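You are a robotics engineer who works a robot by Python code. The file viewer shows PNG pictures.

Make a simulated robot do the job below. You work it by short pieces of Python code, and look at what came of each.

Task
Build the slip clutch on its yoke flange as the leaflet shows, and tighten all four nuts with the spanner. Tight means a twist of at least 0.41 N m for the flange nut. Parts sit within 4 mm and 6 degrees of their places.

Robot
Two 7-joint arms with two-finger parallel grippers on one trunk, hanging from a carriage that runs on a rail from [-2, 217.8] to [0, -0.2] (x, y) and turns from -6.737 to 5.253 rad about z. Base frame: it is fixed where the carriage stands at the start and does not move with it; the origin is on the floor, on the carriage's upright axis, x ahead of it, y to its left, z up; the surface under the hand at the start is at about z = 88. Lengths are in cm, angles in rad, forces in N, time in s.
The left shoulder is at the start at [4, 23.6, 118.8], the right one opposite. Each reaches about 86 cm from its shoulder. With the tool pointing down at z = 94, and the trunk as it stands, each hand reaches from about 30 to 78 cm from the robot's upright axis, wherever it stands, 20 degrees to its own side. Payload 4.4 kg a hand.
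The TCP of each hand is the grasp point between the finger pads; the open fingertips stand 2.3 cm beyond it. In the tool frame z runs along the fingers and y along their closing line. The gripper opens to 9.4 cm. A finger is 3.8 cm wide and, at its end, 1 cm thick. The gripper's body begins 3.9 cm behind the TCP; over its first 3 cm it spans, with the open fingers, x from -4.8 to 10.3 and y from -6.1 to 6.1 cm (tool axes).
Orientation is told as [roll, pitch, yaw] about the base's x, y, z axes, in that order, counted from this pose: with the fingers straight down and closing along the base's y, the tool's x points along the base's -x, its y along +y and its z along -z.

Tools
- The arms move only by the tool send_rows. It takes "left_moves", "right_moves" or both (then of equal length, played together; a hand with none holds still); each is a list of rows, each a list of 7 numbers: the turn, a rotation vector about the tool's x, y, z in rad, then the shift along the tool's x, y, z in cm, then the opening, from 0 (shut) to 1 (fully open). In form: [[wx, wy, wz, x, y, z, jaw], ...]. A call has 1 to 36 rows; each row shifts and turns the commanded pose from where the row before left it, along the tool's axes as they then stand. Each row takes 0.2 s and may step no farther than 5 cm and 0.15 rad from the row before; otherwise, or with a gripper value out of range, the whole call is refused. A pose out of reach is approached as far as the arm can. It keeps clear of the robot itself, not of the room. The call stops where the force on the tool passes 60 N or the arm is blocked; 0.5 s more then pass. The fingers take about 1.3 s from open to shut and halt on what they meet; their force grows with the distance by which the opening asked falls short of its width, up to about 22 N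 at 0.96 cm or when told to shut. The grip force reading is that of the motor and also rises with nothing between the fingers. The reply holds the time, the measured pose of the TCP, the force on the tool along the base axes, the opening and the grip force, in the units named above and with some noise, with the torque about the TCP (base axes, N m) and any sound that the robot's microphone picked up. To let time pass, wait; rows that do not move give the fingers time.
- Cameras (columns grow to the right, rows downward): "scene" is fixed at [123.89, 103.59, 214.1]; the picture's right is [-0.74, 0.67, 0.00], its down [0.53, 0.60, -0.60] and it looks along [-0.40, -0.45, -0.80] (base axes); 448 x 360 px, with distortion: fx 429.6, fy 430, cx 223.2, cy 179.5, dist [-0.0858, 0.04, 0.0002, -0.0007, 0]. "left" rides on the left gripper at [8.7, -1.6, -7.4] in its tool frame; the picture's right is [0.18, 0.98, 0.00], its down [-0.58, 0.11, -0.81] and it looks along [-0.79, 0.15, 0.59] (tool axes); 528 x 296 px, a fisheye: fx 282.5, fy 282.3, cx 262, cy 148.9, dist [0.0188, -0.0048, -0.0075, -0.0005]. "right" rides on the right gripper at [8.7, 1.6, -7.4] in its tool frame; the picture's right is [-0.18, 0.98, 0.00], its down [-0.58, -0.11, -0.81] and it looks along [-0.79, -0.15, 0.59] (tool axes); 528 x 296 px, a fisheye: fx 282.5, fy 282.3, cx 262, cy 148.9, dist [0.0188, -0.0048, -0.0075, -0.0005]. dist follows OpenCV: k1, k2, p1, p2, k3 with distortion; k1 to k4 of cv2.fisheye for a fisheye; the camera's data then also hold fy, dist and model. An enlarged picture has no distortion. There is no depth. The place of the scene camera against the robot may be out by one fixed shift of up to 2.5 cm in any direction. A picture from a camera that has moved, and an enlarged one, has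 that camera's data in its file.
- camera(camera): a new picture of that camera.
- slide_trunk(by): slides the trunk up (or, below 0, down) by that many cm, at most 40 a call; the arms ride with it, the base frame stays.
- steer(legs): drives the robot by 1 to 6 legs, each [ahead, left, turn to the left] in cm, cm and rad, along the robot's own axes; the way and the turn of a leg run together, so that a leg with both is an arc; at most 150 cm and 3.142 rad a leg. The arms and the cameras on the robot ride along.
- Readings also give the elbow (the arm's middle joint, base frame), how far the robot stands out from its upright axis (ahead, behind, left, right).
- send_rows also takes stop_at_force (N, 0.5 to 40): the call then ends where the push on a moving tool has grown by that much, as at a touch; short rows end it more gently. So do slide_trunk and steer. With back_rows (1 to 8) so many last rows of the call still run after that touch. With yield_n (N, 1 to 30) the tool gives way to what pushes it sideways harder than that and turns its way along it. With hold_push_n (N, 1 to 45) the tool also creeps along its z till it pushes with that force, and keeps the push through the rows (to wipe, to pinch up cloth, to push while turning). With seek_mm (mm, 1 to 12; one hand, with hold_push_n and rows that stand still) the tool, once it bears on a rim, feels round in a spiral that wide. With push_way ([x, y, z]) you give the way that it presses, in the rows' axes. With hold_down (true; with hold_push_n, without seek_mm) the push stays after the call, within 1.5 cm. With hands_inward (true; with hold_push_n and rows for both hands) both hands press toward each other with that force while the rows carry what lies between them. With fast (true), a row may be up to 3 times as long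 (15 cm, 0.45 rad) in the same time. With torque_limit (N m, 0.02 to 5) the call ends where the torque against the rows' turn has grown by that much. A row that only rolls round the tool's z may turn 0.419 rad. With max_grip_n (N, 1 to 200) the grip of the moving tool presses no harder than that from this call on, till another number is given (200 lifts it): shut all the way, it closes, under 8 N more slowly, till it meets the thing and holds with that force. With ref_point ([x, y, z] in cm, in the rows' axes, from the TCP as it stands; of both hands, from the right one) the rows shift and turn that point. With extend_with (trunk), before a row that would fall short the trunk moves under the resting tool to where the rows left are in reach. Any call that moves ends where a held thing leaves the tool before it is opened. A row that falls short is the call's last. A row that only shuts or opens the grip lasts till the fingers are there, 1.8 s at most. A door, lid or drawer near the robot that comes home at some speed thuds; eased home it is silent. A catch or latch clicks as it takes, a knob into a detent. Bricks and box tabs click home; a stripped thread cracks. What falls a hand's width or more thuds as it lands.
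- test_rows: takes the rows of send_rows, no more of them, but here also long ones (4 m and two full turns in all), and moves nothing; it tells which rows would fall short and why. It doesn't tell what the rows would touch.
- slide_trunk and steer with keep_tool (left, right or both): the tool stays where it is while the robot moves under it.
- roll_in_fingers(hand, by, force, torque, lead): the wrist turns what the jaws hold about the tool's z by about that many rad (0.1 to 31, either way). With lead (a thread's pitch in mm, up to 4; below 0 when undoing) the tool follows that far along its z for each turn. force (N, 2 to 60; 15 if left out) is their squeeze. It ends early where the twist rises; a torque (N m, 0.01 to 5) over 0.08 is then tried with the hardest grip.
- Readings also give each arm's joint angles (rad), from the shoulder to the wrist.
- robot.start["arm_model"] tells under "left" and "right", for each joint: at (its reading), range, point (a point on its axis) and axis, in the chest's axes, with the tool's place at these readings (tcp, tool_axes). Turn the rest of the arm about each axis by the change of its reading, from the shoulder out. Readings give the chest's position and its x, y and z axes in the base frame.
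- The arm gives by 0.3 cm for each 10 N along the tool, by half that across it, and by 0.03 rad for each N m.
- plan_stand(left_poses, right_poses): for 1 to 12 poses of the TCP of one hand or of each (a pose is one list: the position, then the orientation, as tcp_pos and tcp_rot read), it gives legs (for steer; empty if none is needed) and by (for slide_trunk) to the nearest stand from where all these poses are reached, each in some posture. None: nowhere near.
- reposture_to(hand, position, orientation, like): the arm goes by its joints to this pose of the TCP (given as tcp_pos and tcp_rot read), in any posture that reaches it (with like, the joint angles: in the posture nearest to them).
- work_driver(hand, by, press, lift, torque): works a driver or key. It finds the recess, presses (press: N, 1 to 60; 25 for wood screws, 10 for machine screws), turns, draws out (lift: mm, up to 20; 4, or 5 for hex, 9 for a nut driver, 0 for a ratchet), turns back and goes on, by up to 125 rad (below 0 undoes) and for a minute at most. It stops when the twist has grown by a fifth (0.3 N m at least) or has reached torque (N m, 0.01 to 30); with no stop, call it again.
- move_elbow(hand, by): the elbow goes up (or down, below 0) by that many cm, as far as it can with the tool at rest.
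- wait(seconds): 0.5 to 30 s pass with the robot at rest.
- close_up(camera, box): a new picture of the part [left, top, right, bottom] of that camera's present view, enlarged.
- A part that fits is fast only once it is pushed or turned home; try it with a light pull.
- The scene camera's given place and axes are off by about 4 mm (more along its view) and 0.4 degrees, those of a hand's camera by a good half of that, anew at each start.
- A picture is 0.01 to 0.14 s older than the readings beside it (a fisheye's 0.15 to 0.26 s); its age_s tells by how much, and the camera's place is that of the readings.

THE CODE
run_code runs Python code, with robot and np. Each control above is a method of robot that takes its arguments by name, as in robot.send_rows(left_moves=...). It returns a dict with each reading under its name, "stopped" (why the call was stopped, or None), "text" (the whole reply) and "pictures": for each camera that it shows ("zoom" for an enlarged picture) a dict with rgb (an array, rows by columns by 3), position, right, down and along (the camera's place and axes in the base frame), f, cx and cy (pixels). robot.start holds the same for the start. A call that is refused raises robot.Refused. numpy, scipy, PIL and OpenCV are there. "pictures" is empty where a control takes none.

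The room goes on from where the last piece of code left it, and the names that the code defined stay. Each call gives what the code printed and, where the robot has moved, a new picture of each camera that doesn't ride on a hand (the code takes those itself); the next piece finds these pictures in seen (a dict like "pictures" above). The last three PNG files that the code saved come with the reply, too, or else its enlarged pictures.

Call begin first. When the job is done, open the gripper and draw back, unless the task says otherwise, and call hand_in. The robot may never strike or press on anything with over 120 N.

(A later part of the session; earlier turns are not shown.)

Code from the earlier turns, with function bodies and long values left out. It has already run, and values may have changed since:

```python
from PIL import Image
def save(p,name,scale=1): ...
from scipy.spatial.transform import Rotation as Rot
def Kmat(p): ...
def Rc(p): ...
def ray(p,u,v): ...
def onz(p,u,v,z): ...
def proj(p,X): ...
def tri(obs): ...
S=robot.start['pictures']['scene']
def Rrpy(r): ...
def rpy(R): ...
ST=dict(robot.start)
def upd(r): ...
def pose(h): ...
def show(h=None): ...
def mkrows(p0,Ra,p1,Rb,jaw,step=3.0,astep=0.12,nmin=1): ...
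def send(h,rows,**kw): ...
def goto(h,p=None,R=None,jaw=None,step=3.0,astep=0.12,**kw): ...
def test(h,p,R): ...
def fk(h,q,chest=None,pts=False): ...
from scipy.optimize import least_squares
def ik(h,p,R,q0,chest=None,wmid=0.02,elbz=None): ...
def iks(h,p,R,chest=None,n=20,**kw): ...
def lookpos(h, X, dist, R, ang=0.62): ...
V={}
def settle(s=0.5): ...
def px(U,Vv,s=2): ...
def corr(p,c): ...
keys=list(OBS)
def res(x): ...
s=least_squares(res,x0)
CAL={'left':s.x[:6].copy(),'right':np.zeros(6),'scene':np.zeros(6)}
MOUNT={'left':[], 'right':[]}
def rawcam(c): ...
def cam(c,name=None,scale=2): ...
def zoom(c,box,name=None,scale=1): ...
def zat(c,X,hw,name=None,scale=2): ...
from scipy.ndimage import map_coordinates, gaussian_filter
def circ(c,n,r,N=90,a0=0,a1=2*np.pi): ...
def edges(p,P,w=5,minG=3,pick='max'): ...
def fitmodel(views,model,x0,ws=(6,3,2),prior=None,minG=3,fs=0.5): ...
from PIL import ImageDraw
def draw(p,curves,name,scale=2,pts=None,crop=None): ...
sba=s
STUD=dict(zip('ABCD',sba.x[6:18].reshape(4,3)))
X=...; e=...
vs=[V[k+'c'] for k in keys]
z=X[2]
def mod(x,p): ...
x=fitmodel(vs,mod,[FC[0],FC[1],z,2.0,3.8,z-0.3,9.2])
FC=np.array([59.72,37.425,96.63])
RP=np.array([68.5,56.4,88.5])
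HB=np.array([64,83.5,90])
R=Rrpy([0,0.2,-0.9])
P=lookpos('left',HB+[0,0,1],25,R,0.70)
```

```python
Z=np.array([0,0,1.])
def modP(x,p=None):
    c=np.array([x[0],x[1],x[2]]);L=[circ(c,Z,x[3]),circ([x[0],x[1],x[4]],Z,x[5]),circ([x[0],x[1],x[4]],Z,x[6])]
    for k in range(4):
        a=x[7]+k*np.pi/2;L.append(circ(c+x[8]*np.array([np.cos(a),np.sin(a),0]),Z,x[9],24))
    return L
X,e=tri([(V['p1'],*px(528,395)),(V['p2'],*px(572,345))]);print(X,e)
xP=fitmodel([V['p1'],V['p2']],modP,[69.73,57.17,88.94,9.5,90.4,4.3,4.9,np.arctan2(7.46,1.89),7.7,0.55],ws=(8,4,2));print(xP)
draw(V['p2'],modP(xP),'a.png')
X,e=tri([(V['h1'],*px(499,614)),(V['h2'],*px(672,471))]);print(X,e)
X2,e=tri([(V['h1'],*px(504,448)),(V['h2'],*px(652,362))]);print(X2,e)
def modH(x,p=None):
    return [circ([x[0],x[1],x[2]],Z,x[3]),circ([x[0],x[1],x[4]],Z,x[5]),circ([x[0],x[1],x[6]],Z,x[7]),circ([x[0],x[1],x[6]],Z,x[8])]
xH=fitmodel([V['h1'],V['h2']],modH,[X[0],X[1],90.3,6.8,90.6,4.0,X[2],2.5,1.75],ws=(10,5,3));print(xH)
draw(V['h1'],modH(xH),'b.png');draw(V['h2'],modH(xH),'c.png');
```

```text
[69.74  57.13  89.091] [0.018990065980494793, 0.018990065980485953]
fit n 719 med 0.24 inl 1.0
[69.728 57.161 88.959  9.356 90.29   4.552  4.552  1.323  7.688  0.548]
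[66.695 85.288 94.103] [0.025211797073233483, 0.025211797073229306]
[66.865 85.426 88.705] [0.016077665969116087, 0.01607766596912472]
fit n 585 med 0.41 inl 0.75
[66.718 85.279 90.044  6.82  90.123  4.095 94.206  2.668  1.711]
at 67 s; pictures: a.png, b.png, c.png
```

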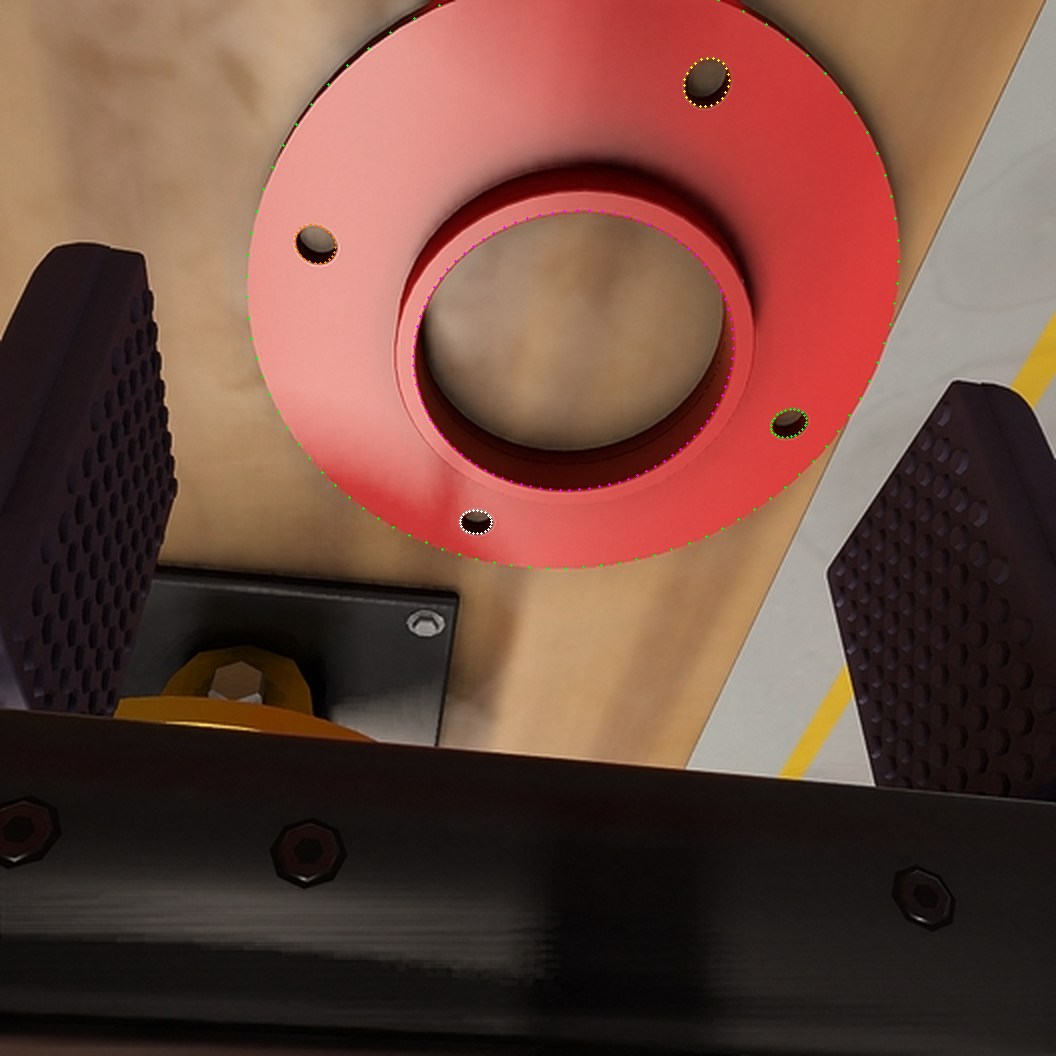

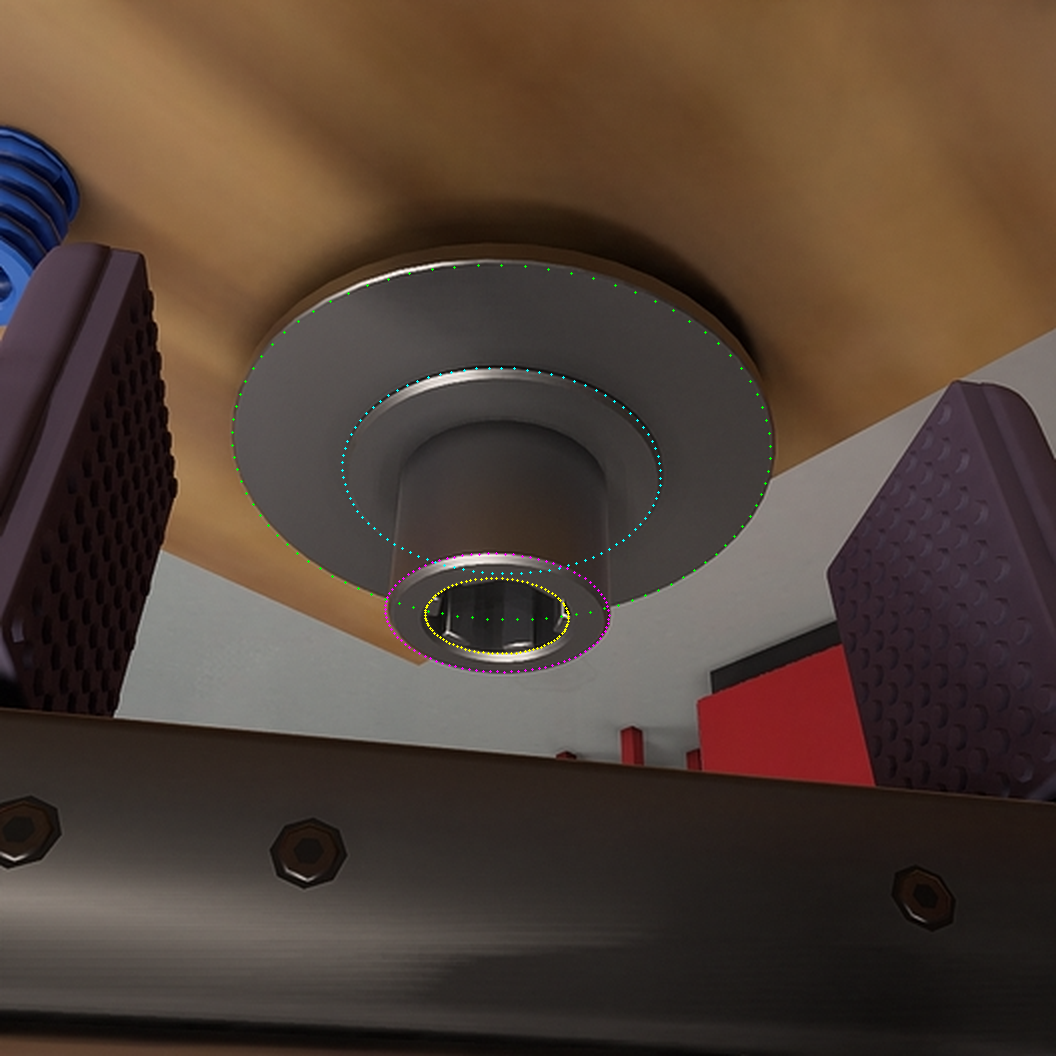

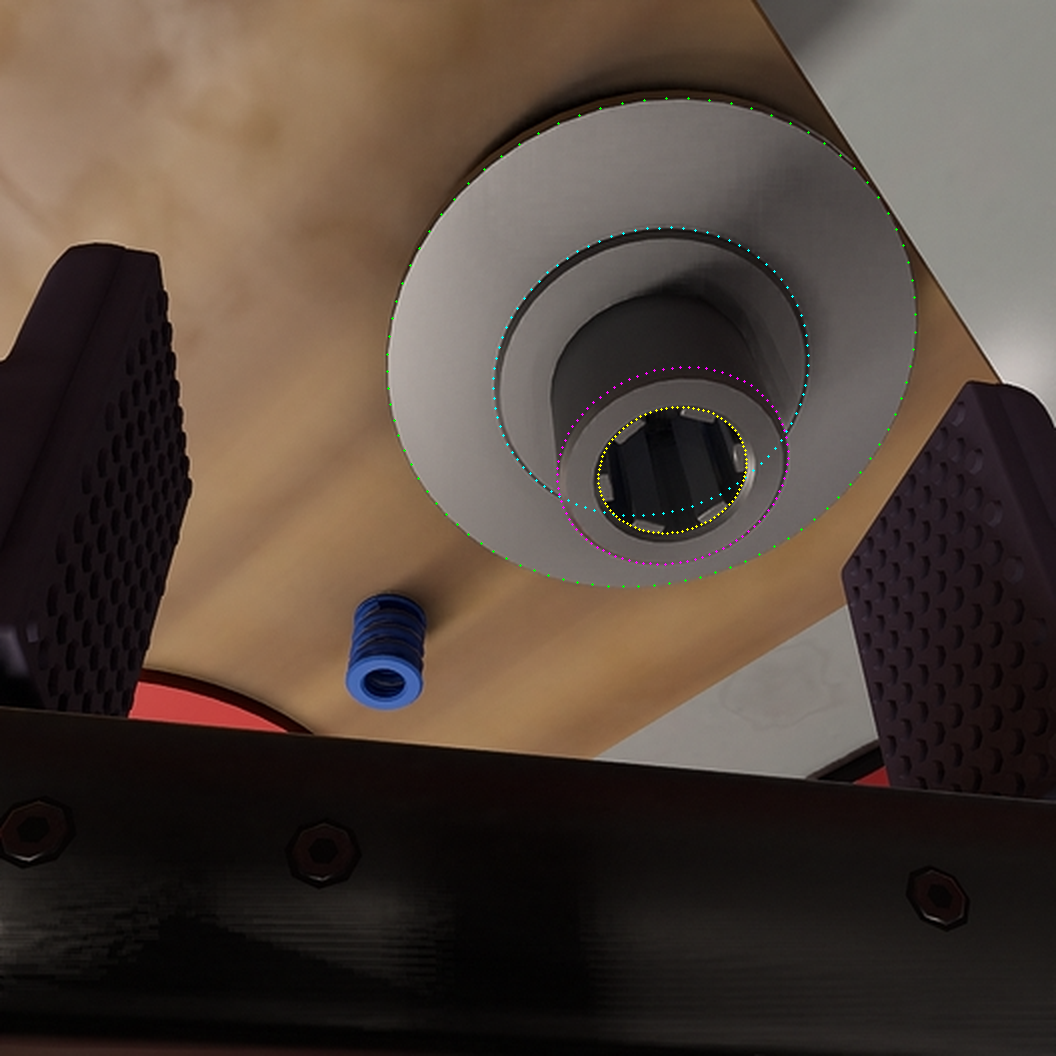

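```python
def ony(p,u,v,y):
    o,d=ray(p,u,v); return o+d*(y-o[1])/d[1]
print(ony(S,273,65,20.8),ony(S,197,19,-23.6))
goto('left',pose('left')[0]+[0,0,10]);goto('left',[50,82,120],[0,0,0]);show('left')
FT=np.array([59.7,37.4,100.])
R=Rrpy([0,0.2,0]);P=lookpos('right',FT,28,R,0.72);print(P,test('right',[55,10,128],[0,0,0]))
goto('right',[55,10,128],[0,0,0]);show('right')
print(test('right',P,R));goto('right',P,R);settle();show('right')
V['g1']=zat('right',FT,140,'a.png')
```

```text
[ 25.083  20.8   113.958] [ 24.627 -23.6   111.757]
left pos [50.16, 81.92, 119.9] rot [0.0, 0.002, 0.003] F [-0.3, -0.3, 0.6] T [0.01, -0.01, -0.02] w 9.38 gf 0.1 
    q [2.0, 1.152, -1.927, 1.693, 1.745, -1.592, 0.511] elb [20.29, 95.23, 134.56]
   t 70.6 stopped None base [-0.31, 38.6, 0.003] chest [-0.31, 38.73, 128.36]
[ 53.142  39.139 115.258] every row is in reach
right pos [55.17, 9.93, 128.14] rot [0.0, 0.0, 0.001] F [0.3, -0.5, 0.4] T [-0.02, -0.02, 0.02] w 9.41 gf 0.0 
    q [2.009, 0.806, -1.782, 1.566, -1.271, 1.682, -2.396] elb [29.47, -9.84, 139.96]
   t 72.9 stopped None base [-0.31, 38.6, 0.003] chest [-0.31, 38.72, 128.39]
every row is in reach
right pos [53.07, 39.16, 115.17] rot [0.0, 0.196, -0.009] F [-0.4, -1.1, -0.5] T [0.01, 0.05, 0.0] w 9.41 gf 0.1 
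    q [1.782, 0.195, -1.81, 1.391, -1.147, 1.497, -2.002] elb [40.16, 10.68, 135.31]
   t 76.2 stopped None base [-0.31, 38.6, 0.003] chest [-0.35, 38.64, 128.29]
at 76 s; pictures: scene, a.png
```

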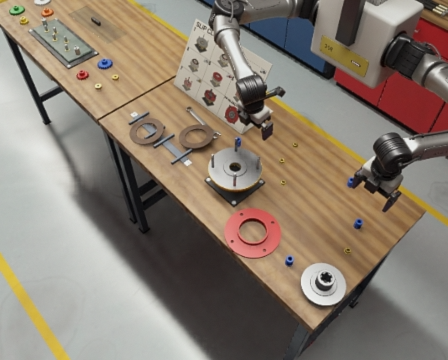

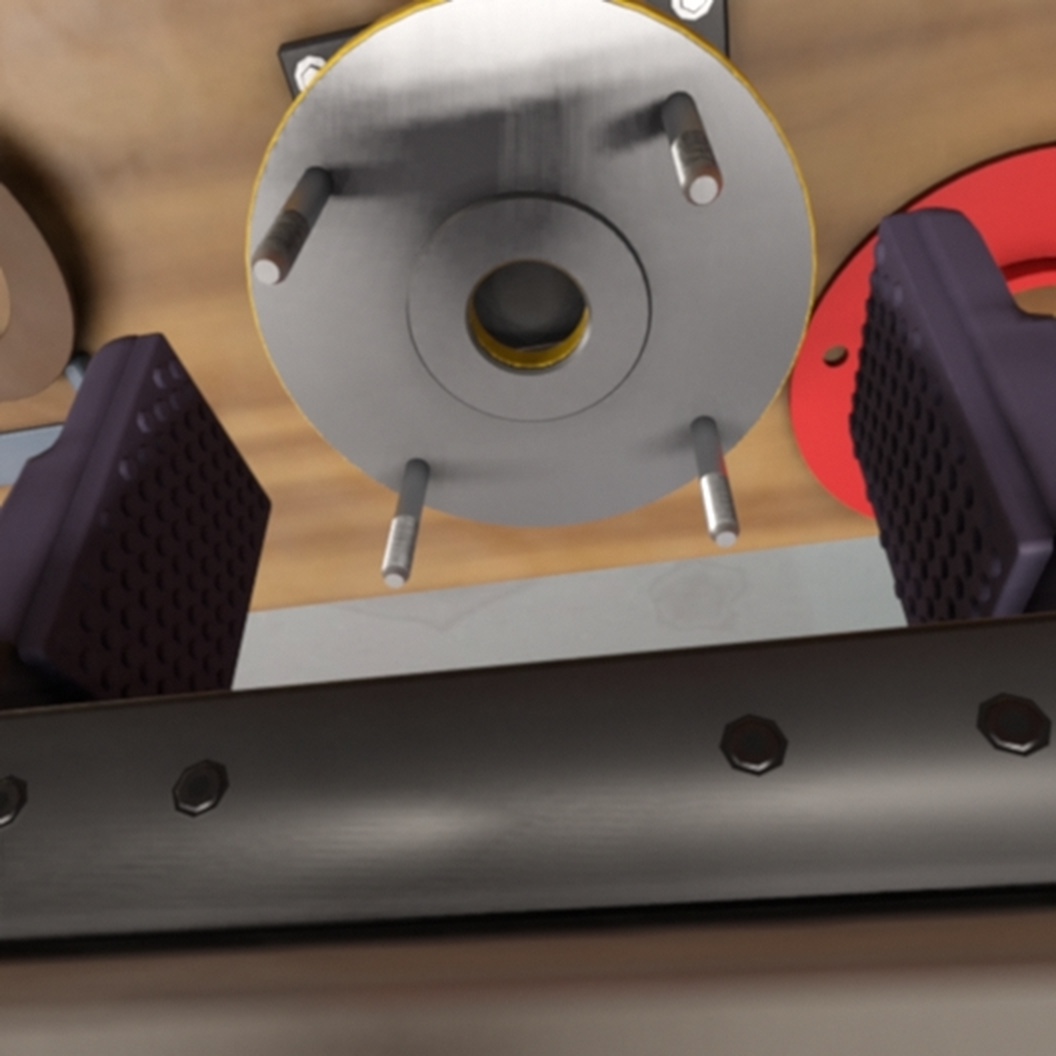

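```python
for k,rp,d,nm in (('g2',[0,0.1,1.3],26,'a.png'),('g3',[0,0.15,2.6],26,'b.png'),('g4',[0,-0.2,-0.6],26,'c.png')):
    R=Rrpy(rp);P=lookpos('right',FT,d,R,0.70);t=test('right',P,R);print(P,t)
    if 'every' in t:
        goto('right',P,R);settle();show('right');V[k]=zat('right',FT,140)
        draw(V[k],[],nm,pts=np.array(list(STUD.values())))
```

```text
[ 56.587  31.531 113.2  ] right hand would fall short: row 8, 9 (row 8: joint 7 at its end (1 is at the shoulder); short by 1.0 cm and 0.14 rad; another posture of the arm reaches the last pose; with extend_with the robot looks for a place from which the rows are in reach)
[ 63.95   33.175 113.507] right hand would fall short: row 7, 8, 9, 10, 11, 12, 13, 14, 15, 16, 17, 18 (row 7: joint 7 at its end (1 is at the shoulder); short by 0.3 cm and 0.052 rad; another posture of the arm reaches the last pose; with extend_with the robot looks for a place from which the rows are in reach)
[ 52.172  44.282 110.693] every row is in reach
right pos [52.18, 44.49, 110.59] rot [-0.004, -0.196, -0.598] F [0.0, 0.3, 0.6] T [0.0, 0.03, -0.01] w 9.41 gf 0.1 
    q [1.84, 0.03, -1.988, 1.503, -1.442, 1.281, -1.126] elb [40.25, 16.94, 137.55]
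   t 78.5 stopped None base [-0.31, 38.6, 0.003] chest [-0.37, 38.41, 128.71]
at 78 s; pictures: scene, c.png
```

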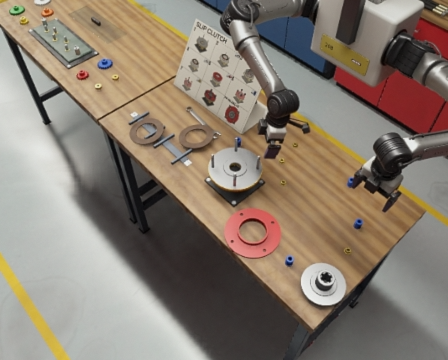

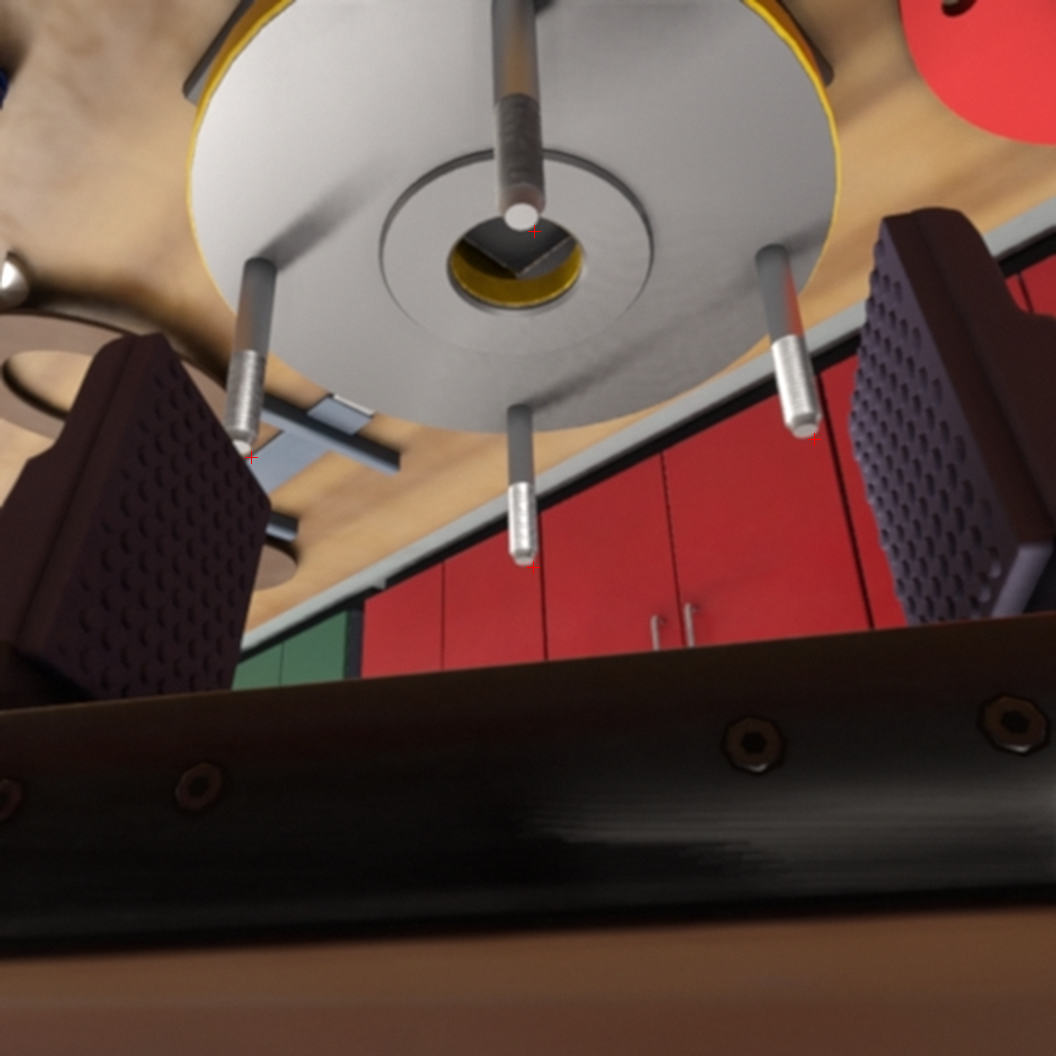

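```python
goto('right',[53,44,115])
for k,rp,d,nm in (('g2',[0,0.15,-1.9],26,'a.png'),('g3',[0,0.2,-3.3],26,'b.png')):
    R=Rrpy(rp);P=lookpos('right',FT,d,R,0.70);t=test('right',P,R);print(P,t)
    if 'every' in t:
        goto('right',P,R);settle();show('right');V[k]=zat('right',FT,140)
        draw(V[k],[],nm,pts=np.array(list(STUD.values())))
```

```text
[ 62.934  42.446 113.507] every row is in reach
right pos [63.06, 42.19, 113.39] rot [0.0, 0.152, -1.898] F [0.7, 0.6, 0.8] T [-0.01, 0.04, -0.03] w 9.41 gf 0.0 
    q [1.766, 0.056, -1.943, 1.063, -1.169, 1.218, -0.323] elb [40.73, 16.14, 135.1]
   t 82.6 stopped None base [-0.31, 38.6, 0.003] chest [-0.25, 38.56, 129.05]
[ 64.548  35.178 113.781] every row is in reach
right pos [64.59, 35.4, 113.81] rot [0.003, 0.2, 2.984] F [0.0, -0.2, 0.6] T [-0.01, 0.0, 0.02] w 9.41 gf 0.2 
    q [1.922, 0.101, -2.197, 1.201, -1.189, 1.105, 1.112] elb [39.66, 13.96, 139.75]
   t 85.9 stopped None base [-0.31, 38.6, 0.003] chest [-0.35, 38.5, 128.95]
at 86 s; pictures: scene, a.png, b.png
```

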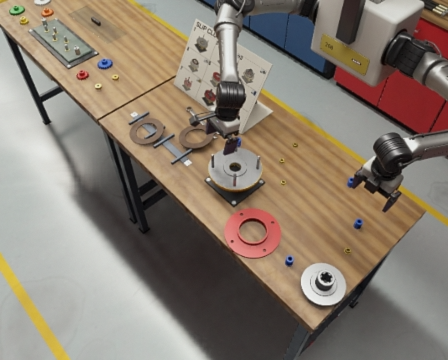

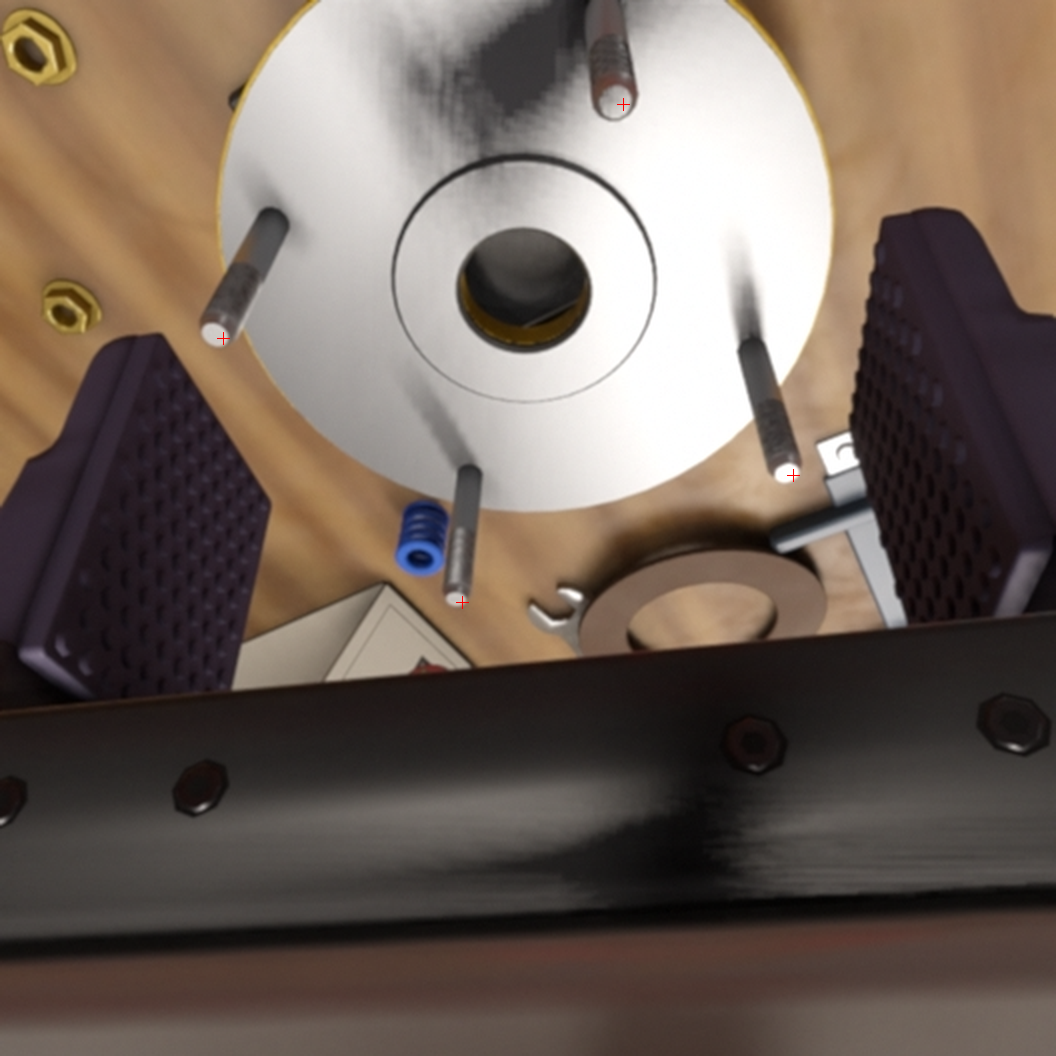

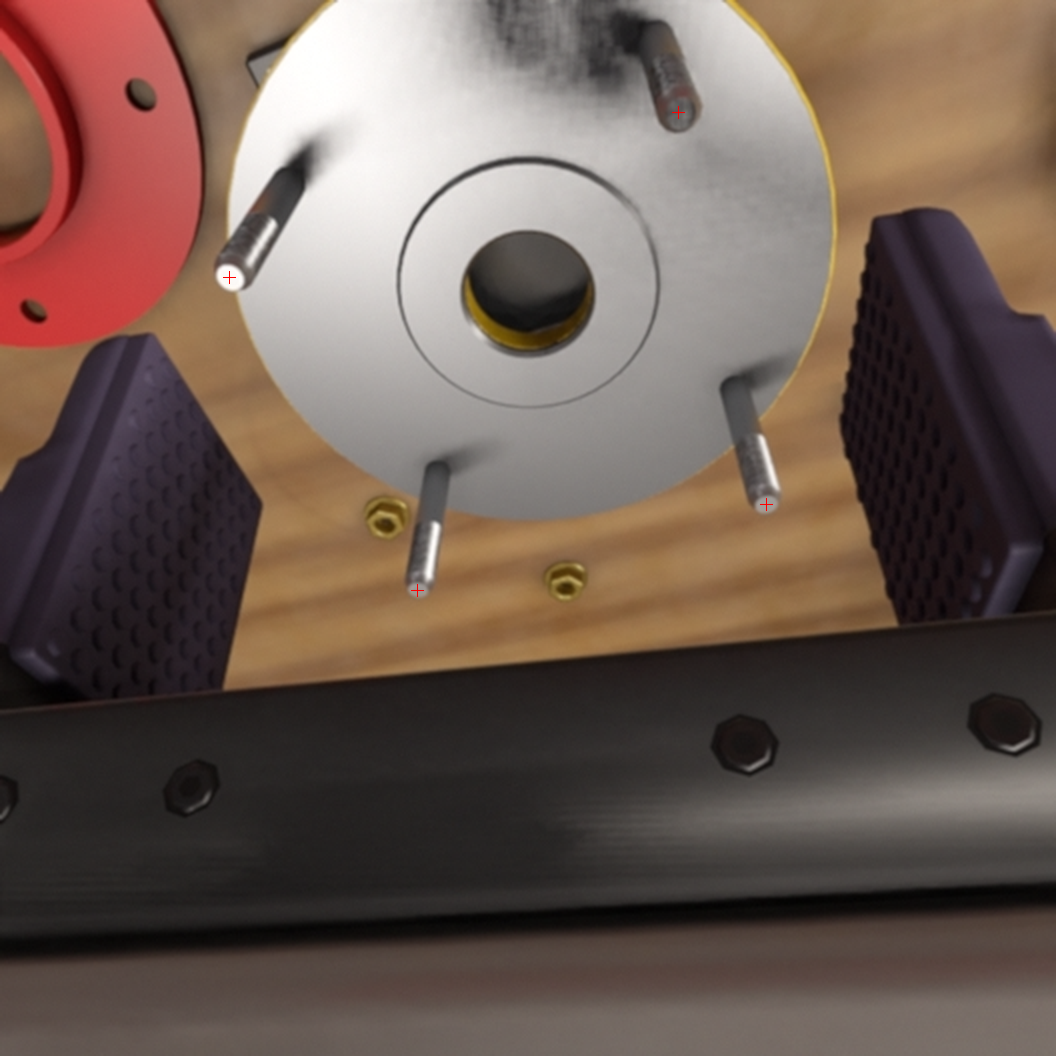

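```python
OB2={'g1':dict(A=(266,270),B=(703,189),C=(724,537),D=(394,579)),
'g4':dict(B=(521,216),C=(805,431),D=(524,561)),
'g2':dict(C=(614,103),D=(785,473),A=(455,599),B=(214,334)),
'g3':dict(D=(678,113),A=(766,504),B=(417,589),C=(230,277))}
k2=list(OB2)
def res2(x):
    c=x[:6];sh=x[6:9];N=x[9:].reshape(-1,6);e=[]
    for k,nz in zip(k2,N):
        p=corr(corr(V[k],c),nz)
        for n,uv in OB2[k].items(): e+=list((proj(p,STUD[n]+sh)[0]-px(*uv))/0.4)
        e+=list(nz[:3]/0.03)+list(nz[3:]/0.001)
    e+=list(c[:3]/0.25)+list(c[3:]/0.005)+list(sh/0.3)
    return np.array(e)
s2=least_squares(res2,np.zeros(9+6*4));print(s2.cost,len(s2.fun));cov=np.linalg.inv(s2.jac.T@s2.jac)
print('cam',s2.x[:3],s2.x[3:6]*1000,'shift',s2.x[6:9],'sd',np.sqrt(np.diag(cov))[:9]);print(s2.x[9:].reshape(-1,6))
for h in MOUNT:
    for t,o,R in MOUNT[h]: print(h,t,o,R[:,2],R[:,0])
```

```text
11.526007810366846 63
cam [-0.007  0.23  -0.005] [-2.594  3.865 -2.815] shift [-0.257 -0.035  0.109] sd [0.045 0.101 0.081 0.002 0.002 0.001 0.023 0.021 0.114]
[[-0.006  0.038  0.005 -0.001  0.    -0.001]
 [ 0.011 -0.014 -0.001  0.001  0.    -0.   ]
 [-0.037 -0.014 -0.005  0.    -0.001 -0.   ]
 [ 0.031 -0.007  0.001  0.     0.     0.001]]
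left [ 58.04  23.67 109.88] [ 8.884 -1.678 -7.244] [-0.792  0.149  0.592] [0.186 0.983 0.001]
left [ 58.04  23.67 109.88] [ 8.884 -1.678 -7.244] [-0.792  0.149  0.592] [0.186 0.983 0.001]
left [ 63.29  52.57 109.02] [ 8.682 -1.559 -7.522] [-0.794  0.147  0.59 ] [0.183 0.983 0.   ]
left [ 66.89  65.13 106.97] [ 8.706 -1.65  -7.472] [-0.793  0.149  0.591] [0.185 0.983 0.   ]
left [ 58.29  78.16 100.48] [ 8.72  -1.622 -7.274] [-0.792  0.149  0.591] [ 0.184  0.983 -0.001]
left [ 60.1   86.6  105.06] [ 8.537 -1.557 -7.242] [-0.792  0.146  0.592] [0.183 0.983 0.002]
right [ 53.07  39.16 115.17] [ 8.875  1.694 -7.291] [-0.791 -0.148  0.593] [-0.185  0.983 -0.001]
right [ 52.18  44.49 110.59] [ 8.722  1.477 -7.386] [-0.793 -0.146  0.592] [-0.182  0.983 -0.   ]
right [ 63.06  42.19 113.39] [ 8.779  1.407 -7.426] [-0.793 -0.147  0.591] [-0.183  0.983 -0.001]
right [ 64.59  35.4  113.81] [ 8.577  1.597 -7.511] [-0.793 -0.147  0.591] [-0.182  0.983  0.   ]
at 86 s; pictures: none, as the robot has not moved
```

```python
CAL['right']=s2.x[:6].copy();SHR=s2.x[6:9].copy()
def mountR(sg):
    al=np.array([-0.7925,sg*0.148,0.5915]);al/=np.linalg.norm(al);rt=np.array([sg*0.1836,0.983,0]);rt-=al*(rt@al);rt/=np.linalg.norm(rt)
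    return np.stack([rt,np.cross(al,rt),al],1)
MR={'left':mountR(1),'right':mountR(-1)};MP={'left':np.array([8.69,-1.62,-7.38]),'right':np.array([8.69,1.62,-7.38])}
def tool_of(h,raw):
    R=Rot.from_matrix(Rc(raw)@MR[h].T).as_matrix();return np.array(raw['position'])-R@MP[h],R
def rpose(h): return np.array(ST[h+'_tcp_pos'],float),Rrpy(ST[h+'_tcp_rot'])
def pose(h): return tool_of(h,robot.camera(camera=h)['pictures'][h])
def rawcam(c):
    p=robot.camera(camera=c)['pictures'][c]
    if c!='scene':
        t,R=rpose(c);MOUNT[c].append((t.copy(),R.T@(p['position']-t),R.T@Rc(p)))
    return p
def zoom(c,box,name=None,scale=1):
    raw=robot.close_up(camera=c,box=box)['pictures']['zoom'];p=corr(raw,CAL[c])
    if c!='scene': p['tcp']=tool_of(c,raw)
    if name: save(p,name,scale)
    return p
def zat(c,X,hw,name=None,scale=2):
    p=cam(c);u,v=proj(p,X)[0];H,W=p['rgb'].shape[:2]
    l=min(max(u-hw,0),W-2*hw);t=min(max(v-hw,0),H-2*hw)
    return zoom(c,[int(round(l)),int(round(t)),int(round(l+2*hw)),int(round(t+2*hw))],name,scale)
def show(h=None):
    for hh in ([h] if h else ['left','right']):
        p,R=pose(hh)
        print(hh,'pos',np.round(p,2),'rot',rpy(R),'F',ST[hh+'_wrist_force'],'T',ST[hh+'_torque'],'w',ST[hh+'_width'],'gf',ST[hh+'_gripper_force'],'\n    q',ST[hh+'_joint angles'],'elb',ST[hh+'_elbow'],'t',ST['time_s'],'chestz',ST['chest position'][2], '' if not ST['stopped'] else ST['stopped'])
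goto('right',[64,22,116],[0,0.1,-2.4]);
R1=np.array([67.5,-5,89.5]);R2=np.array([55.5,10.5,89.5])
R=Rrpy([0,0.1,-2.2]);P=lookpos('right',R2,24,R,0.70);print(P,test('right',P,R))
goto('right',P,R);settle();show('right');V['r2a']=zat('right',R2,125,'a.png')
R=Rrpy([0,0.0,-1.0]);P=lookpos('right',R1,25,R,0.70);print(P,test('right',P,R))
goto('right',P,R);settle();show('right');V['r1a']=zat('right',R1,125,'b.png')
```

```text
[ 59.633  14.145 101.051] every row is in reach
right pos [ 59.69  13.79 101.43] rot [ 0.005  0.1   -2.196] F [-0.4, 0.1, 0.1] T [0.0, -0.05, -0.02] w 9.41 gf 0.0 
    q [1.73, 0.632, -2.173, 1.464, -1.351, 0.986, -0.211] elb [35.16, -5.13, 132.04] t 90.0 chestz 128.91 
[ 64.747   1.717 101.221] every row is in reach
right pos [ 64.84   1.95 100.96] rot [ 0.002 -0.002 -1.001] F [-0.7, 0.0, 0.0] T [-0.02, -0.01, 0.0] w 9.41 gf 0.1 
    q [1.607, 0.656, -2.053, 1.056, -1.309, 1.189, -1.798] elb [35.09, -5.63, 128.58] t 92.9 chestz 128.91
at 93 s; pictures: scene, a.png, b.png
```

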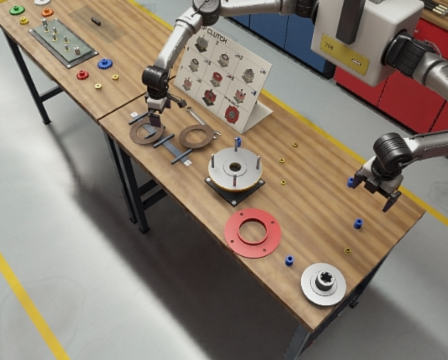

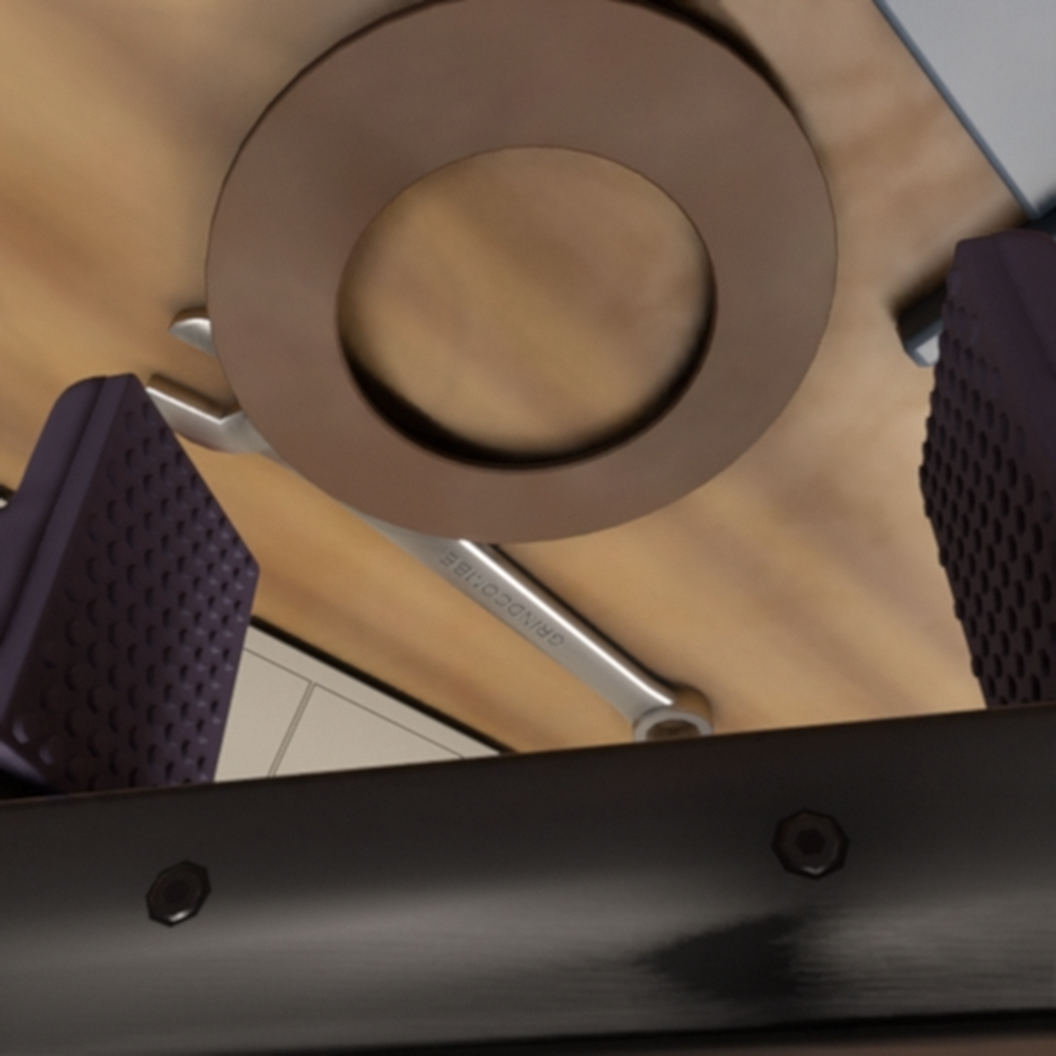

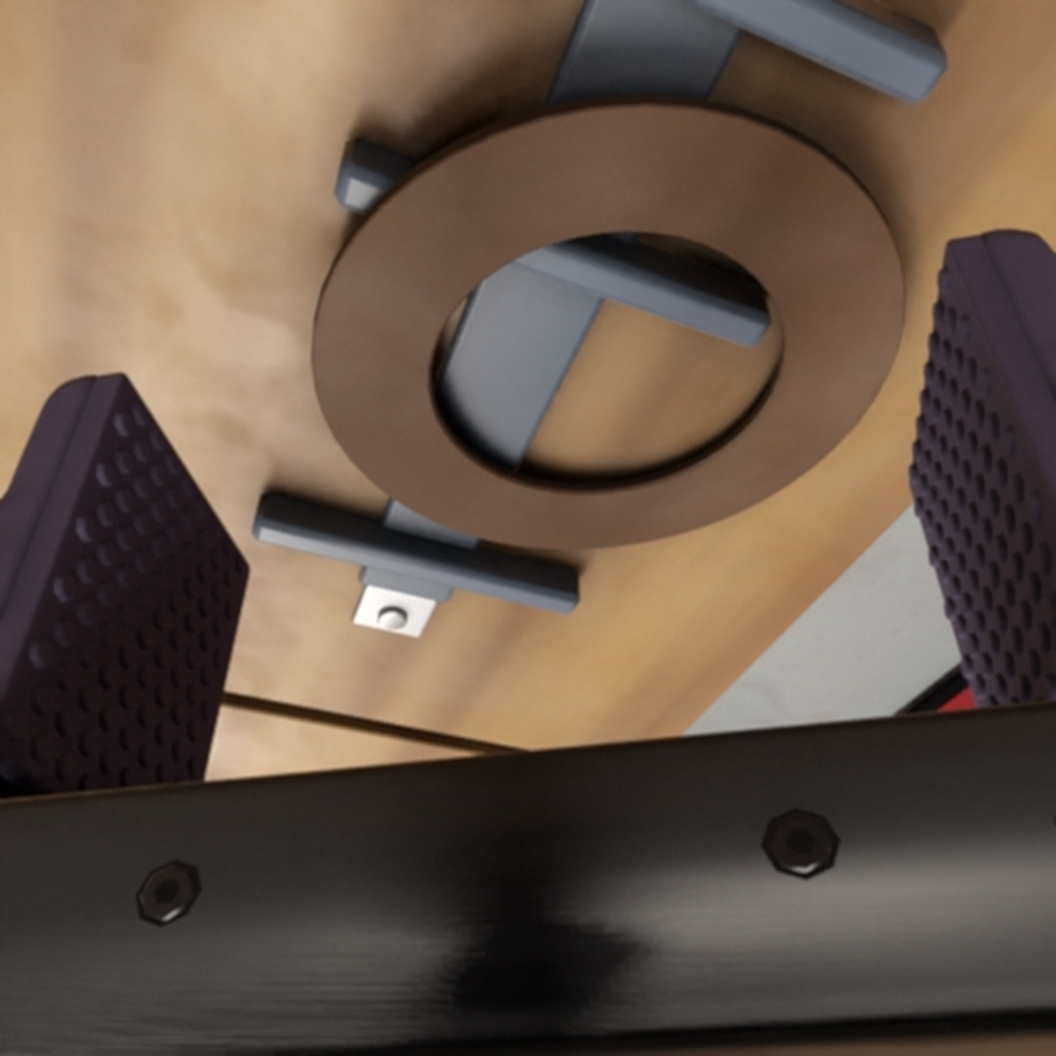

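```python
R=Rrpy([0,0.15,0.2]);P=lookpos('right',R1+[1,0,0],25,R,0.74);print(P,test('right',P,R))
goto('right',P,R);settle();show('right');V['r1b']=zat('right',R1+[1,0,0],125,'a.png')
R=Rrpy([0,0.1,0.2]);P=lookpos('right',R2,26,R,0.74);print(P,test('right',P,R))
goto('right',P,R);settle();show('right');V['r2b']=zat('right',R2,125,'b.png')
```

```text
[ 62.197  -4.799 101.615] right hand would fall short: row 9 (row 9: joint 7 at its end (1 is at the shoulder); short by 0.7 cm and 0.122 rad; another posture of the arm reaches the last pose; with extend_with the robot looks for a place from which the rows are in reach)
right pos [ 62.34  -4.17 101.48] rot [-0.009  0.142  0.089] F [0.0, 0.4, -0.4] T [-0.01, 0.01, -0.03] w 9.41 gf 0.1 
    q [1.456, 0.745, -1.716, 0.969, -1.504, 1.482, -3.011] elb [32.92, -8.1, 124.98] t 96.1 chestz 128.81 
[ 48.012  10.585 102.094] every row is in reach
right pos [ 47.87  10.56 102.1 ] rot [-0.001  0.097  0.198] F [0.3, -0.3, 0.8] T [-0.01, -0.04, 0.0] w 9.41 gf 0.0 
    q [1.459, 0.932, -1.721, 1.852, -1.639, 1.433, -2.41] elb [28.28, -12.85, 125.54] t 98.5 chestz 128.81
at 98 s; pictures: scene, a.png, b.png
```

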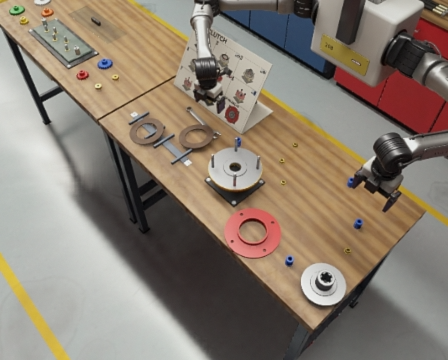

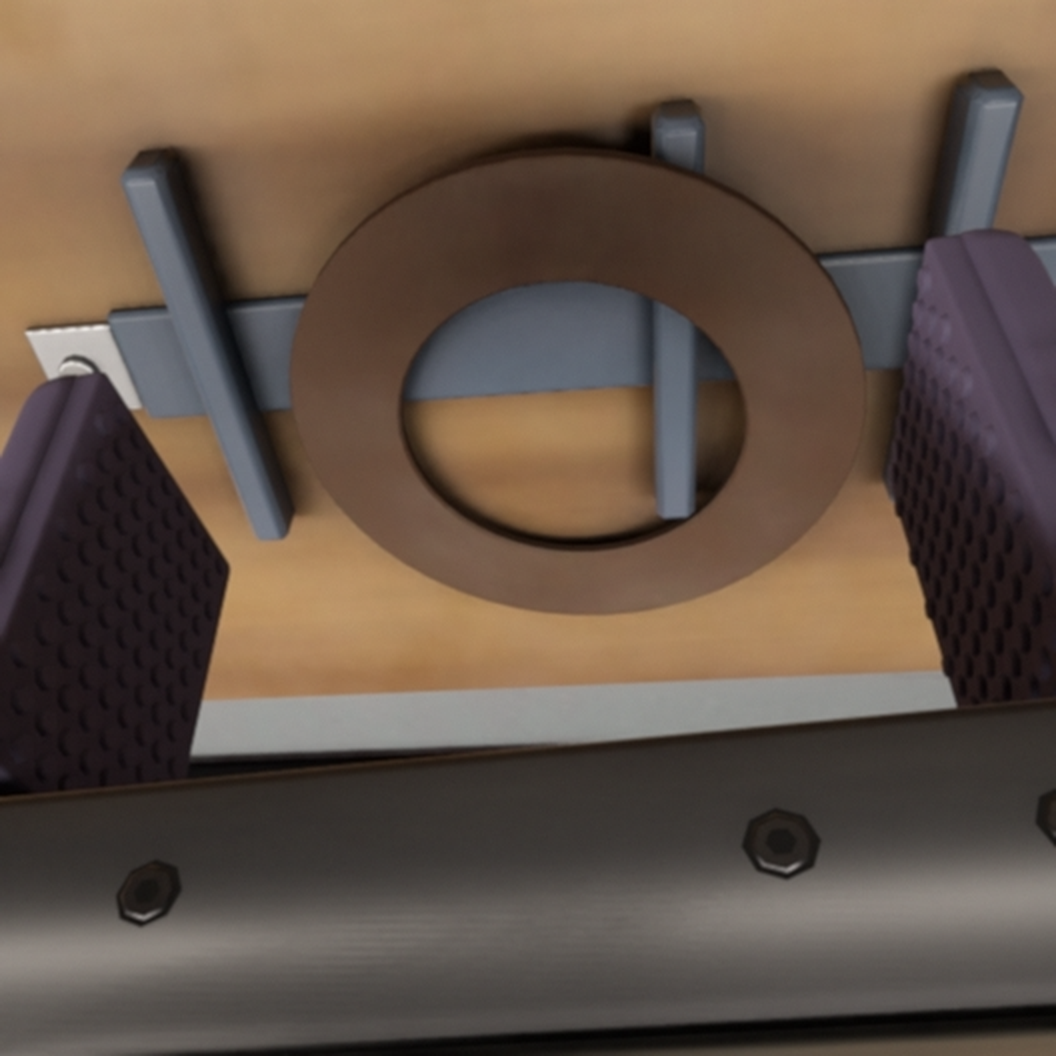

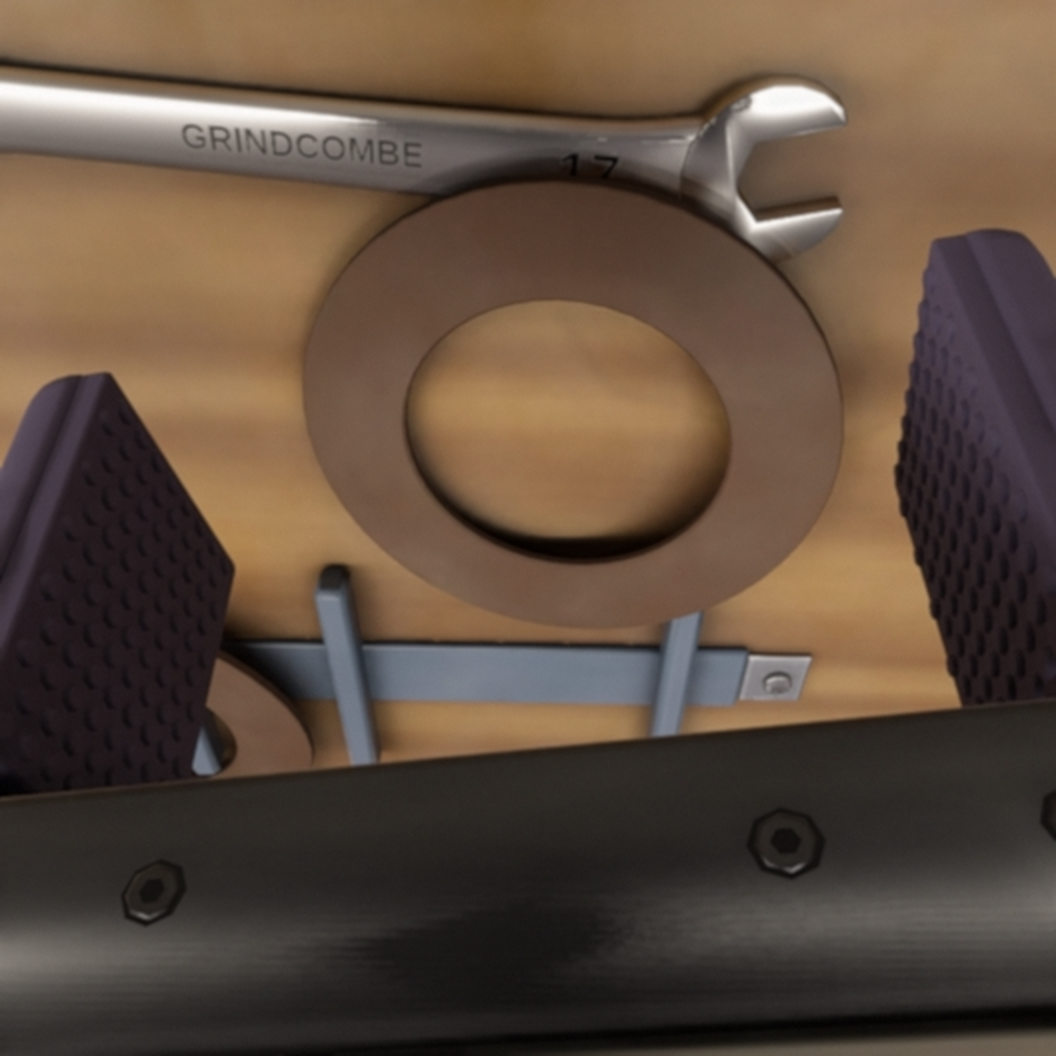

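```python
r=upd(robot.move_elbow(hand='right',by=8));show('right')
def modR(x,p=None):
    n=[x[3],x[4],1];return [circ(x[:3],n,x[5]),circ(x[:3],n,x[6])]
def initfit(model,x0,obs,prior=None):
    # obs: list of (view, curve index, [(U,V) in 2x pixels])
    def f(x):
        r=[]
        for p,ci,pts in obs:
            uv=proj(p,model(x,p)[ci]);uv2=np.roll(uv,-1,0)
            for a in pts:
                a=np.array(px(*a));d=uv2-uv;t=np.clip(((a-uv)*d).sum(1)/(d*d).sum(1),0,1);e=np.linalg.norm(uv+t[:,None]*d-a,axis=1);j=e.argmin()
                r.append((d[j,0]*(a-uv[j])[1]-d[j,1]*(a-uv[j])[0])/np.linalg.norm(d[j]))
        if prior: r+=list(prior(x))
        return np.array(r)
    s=least_squares(f,np.array(x0,float),x_scale=0.1);print('init rms',np.sqrt(np.mean(s.fun**2)).round(2));return s.x
x=initfit(modR,[68.5,-4.5,89.5,0,0,6.8,4.1],[(V['r1a'],0,[(314,350),(640,104),(904,285),(580,549)]),(V['r1a'],1,[(431,380),(630,233),(785,335),(590,492)]),(V['r1b'],0,[(291,375),(560,153),(866,400),(590,614)]),(V['r1b'],1,[(400,405),(565,281),(747,418),(580,551)])]);print(x)
xR1=fitmodel([V['r1a'],V['r1b']],modR,x,ws=(2,1.5),minG=1.5);print(xR1)
x=initfit(modR,[55.5,11,89.5,0,0,6.8,4.1],[(V['r2a'],0,[(207,280),(837,250),(510,543),(330,55)]),(V['r2a'],1,[(338,305),(535,146),(717,290),(520,470)]),(V['r2b'],0,[(304,380),(560,181),(843,415),(600,628)]),(V['r2b'],1,[(405,410),(555,299),(731,440),(585,563)])]);print(x)
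xR2=fitmodel([V['r2a'],V['r2b']],modR,x,ws=(2,1.5),minG=1.5);print(xR2)
draw(V['r1a'],modR(xR1),'a.png');draw(V['r2a'],modR(xR2),'b.png');
```

```text
right pos [ 47.82  10.56 102.08] rot [-0.001  0.098  0.198] F [0.4, 0.1, 0.2] T [0.0, -0.01, -0.01] w 9.41 gf 0.1 
    q [1.805, 0.841, -2.199, 1.85, -1.468, 1.168, -2.416] elb [30.48, -11.16, 133.18] t 99.9 chestz 128.79 
init rms 0.4
[69.012 -3.98  89.359  0.1   -0.074  6.869  4.188]
fit n 301 med 0.32 inl 0.84
[69.003 -4.009 89.353  0.108 -0.071  6.875  4.209]
init rms 1.91
[56.083 11.306 89.482  0.017 -0.151  6.894  4.222]
fit n 193 med 0.36 inl 0.81
[56.07  11.336 89.485  0.023 -0.154  6.906  4.182]
at 100 s; pictures: scene, a.png, b.png
```

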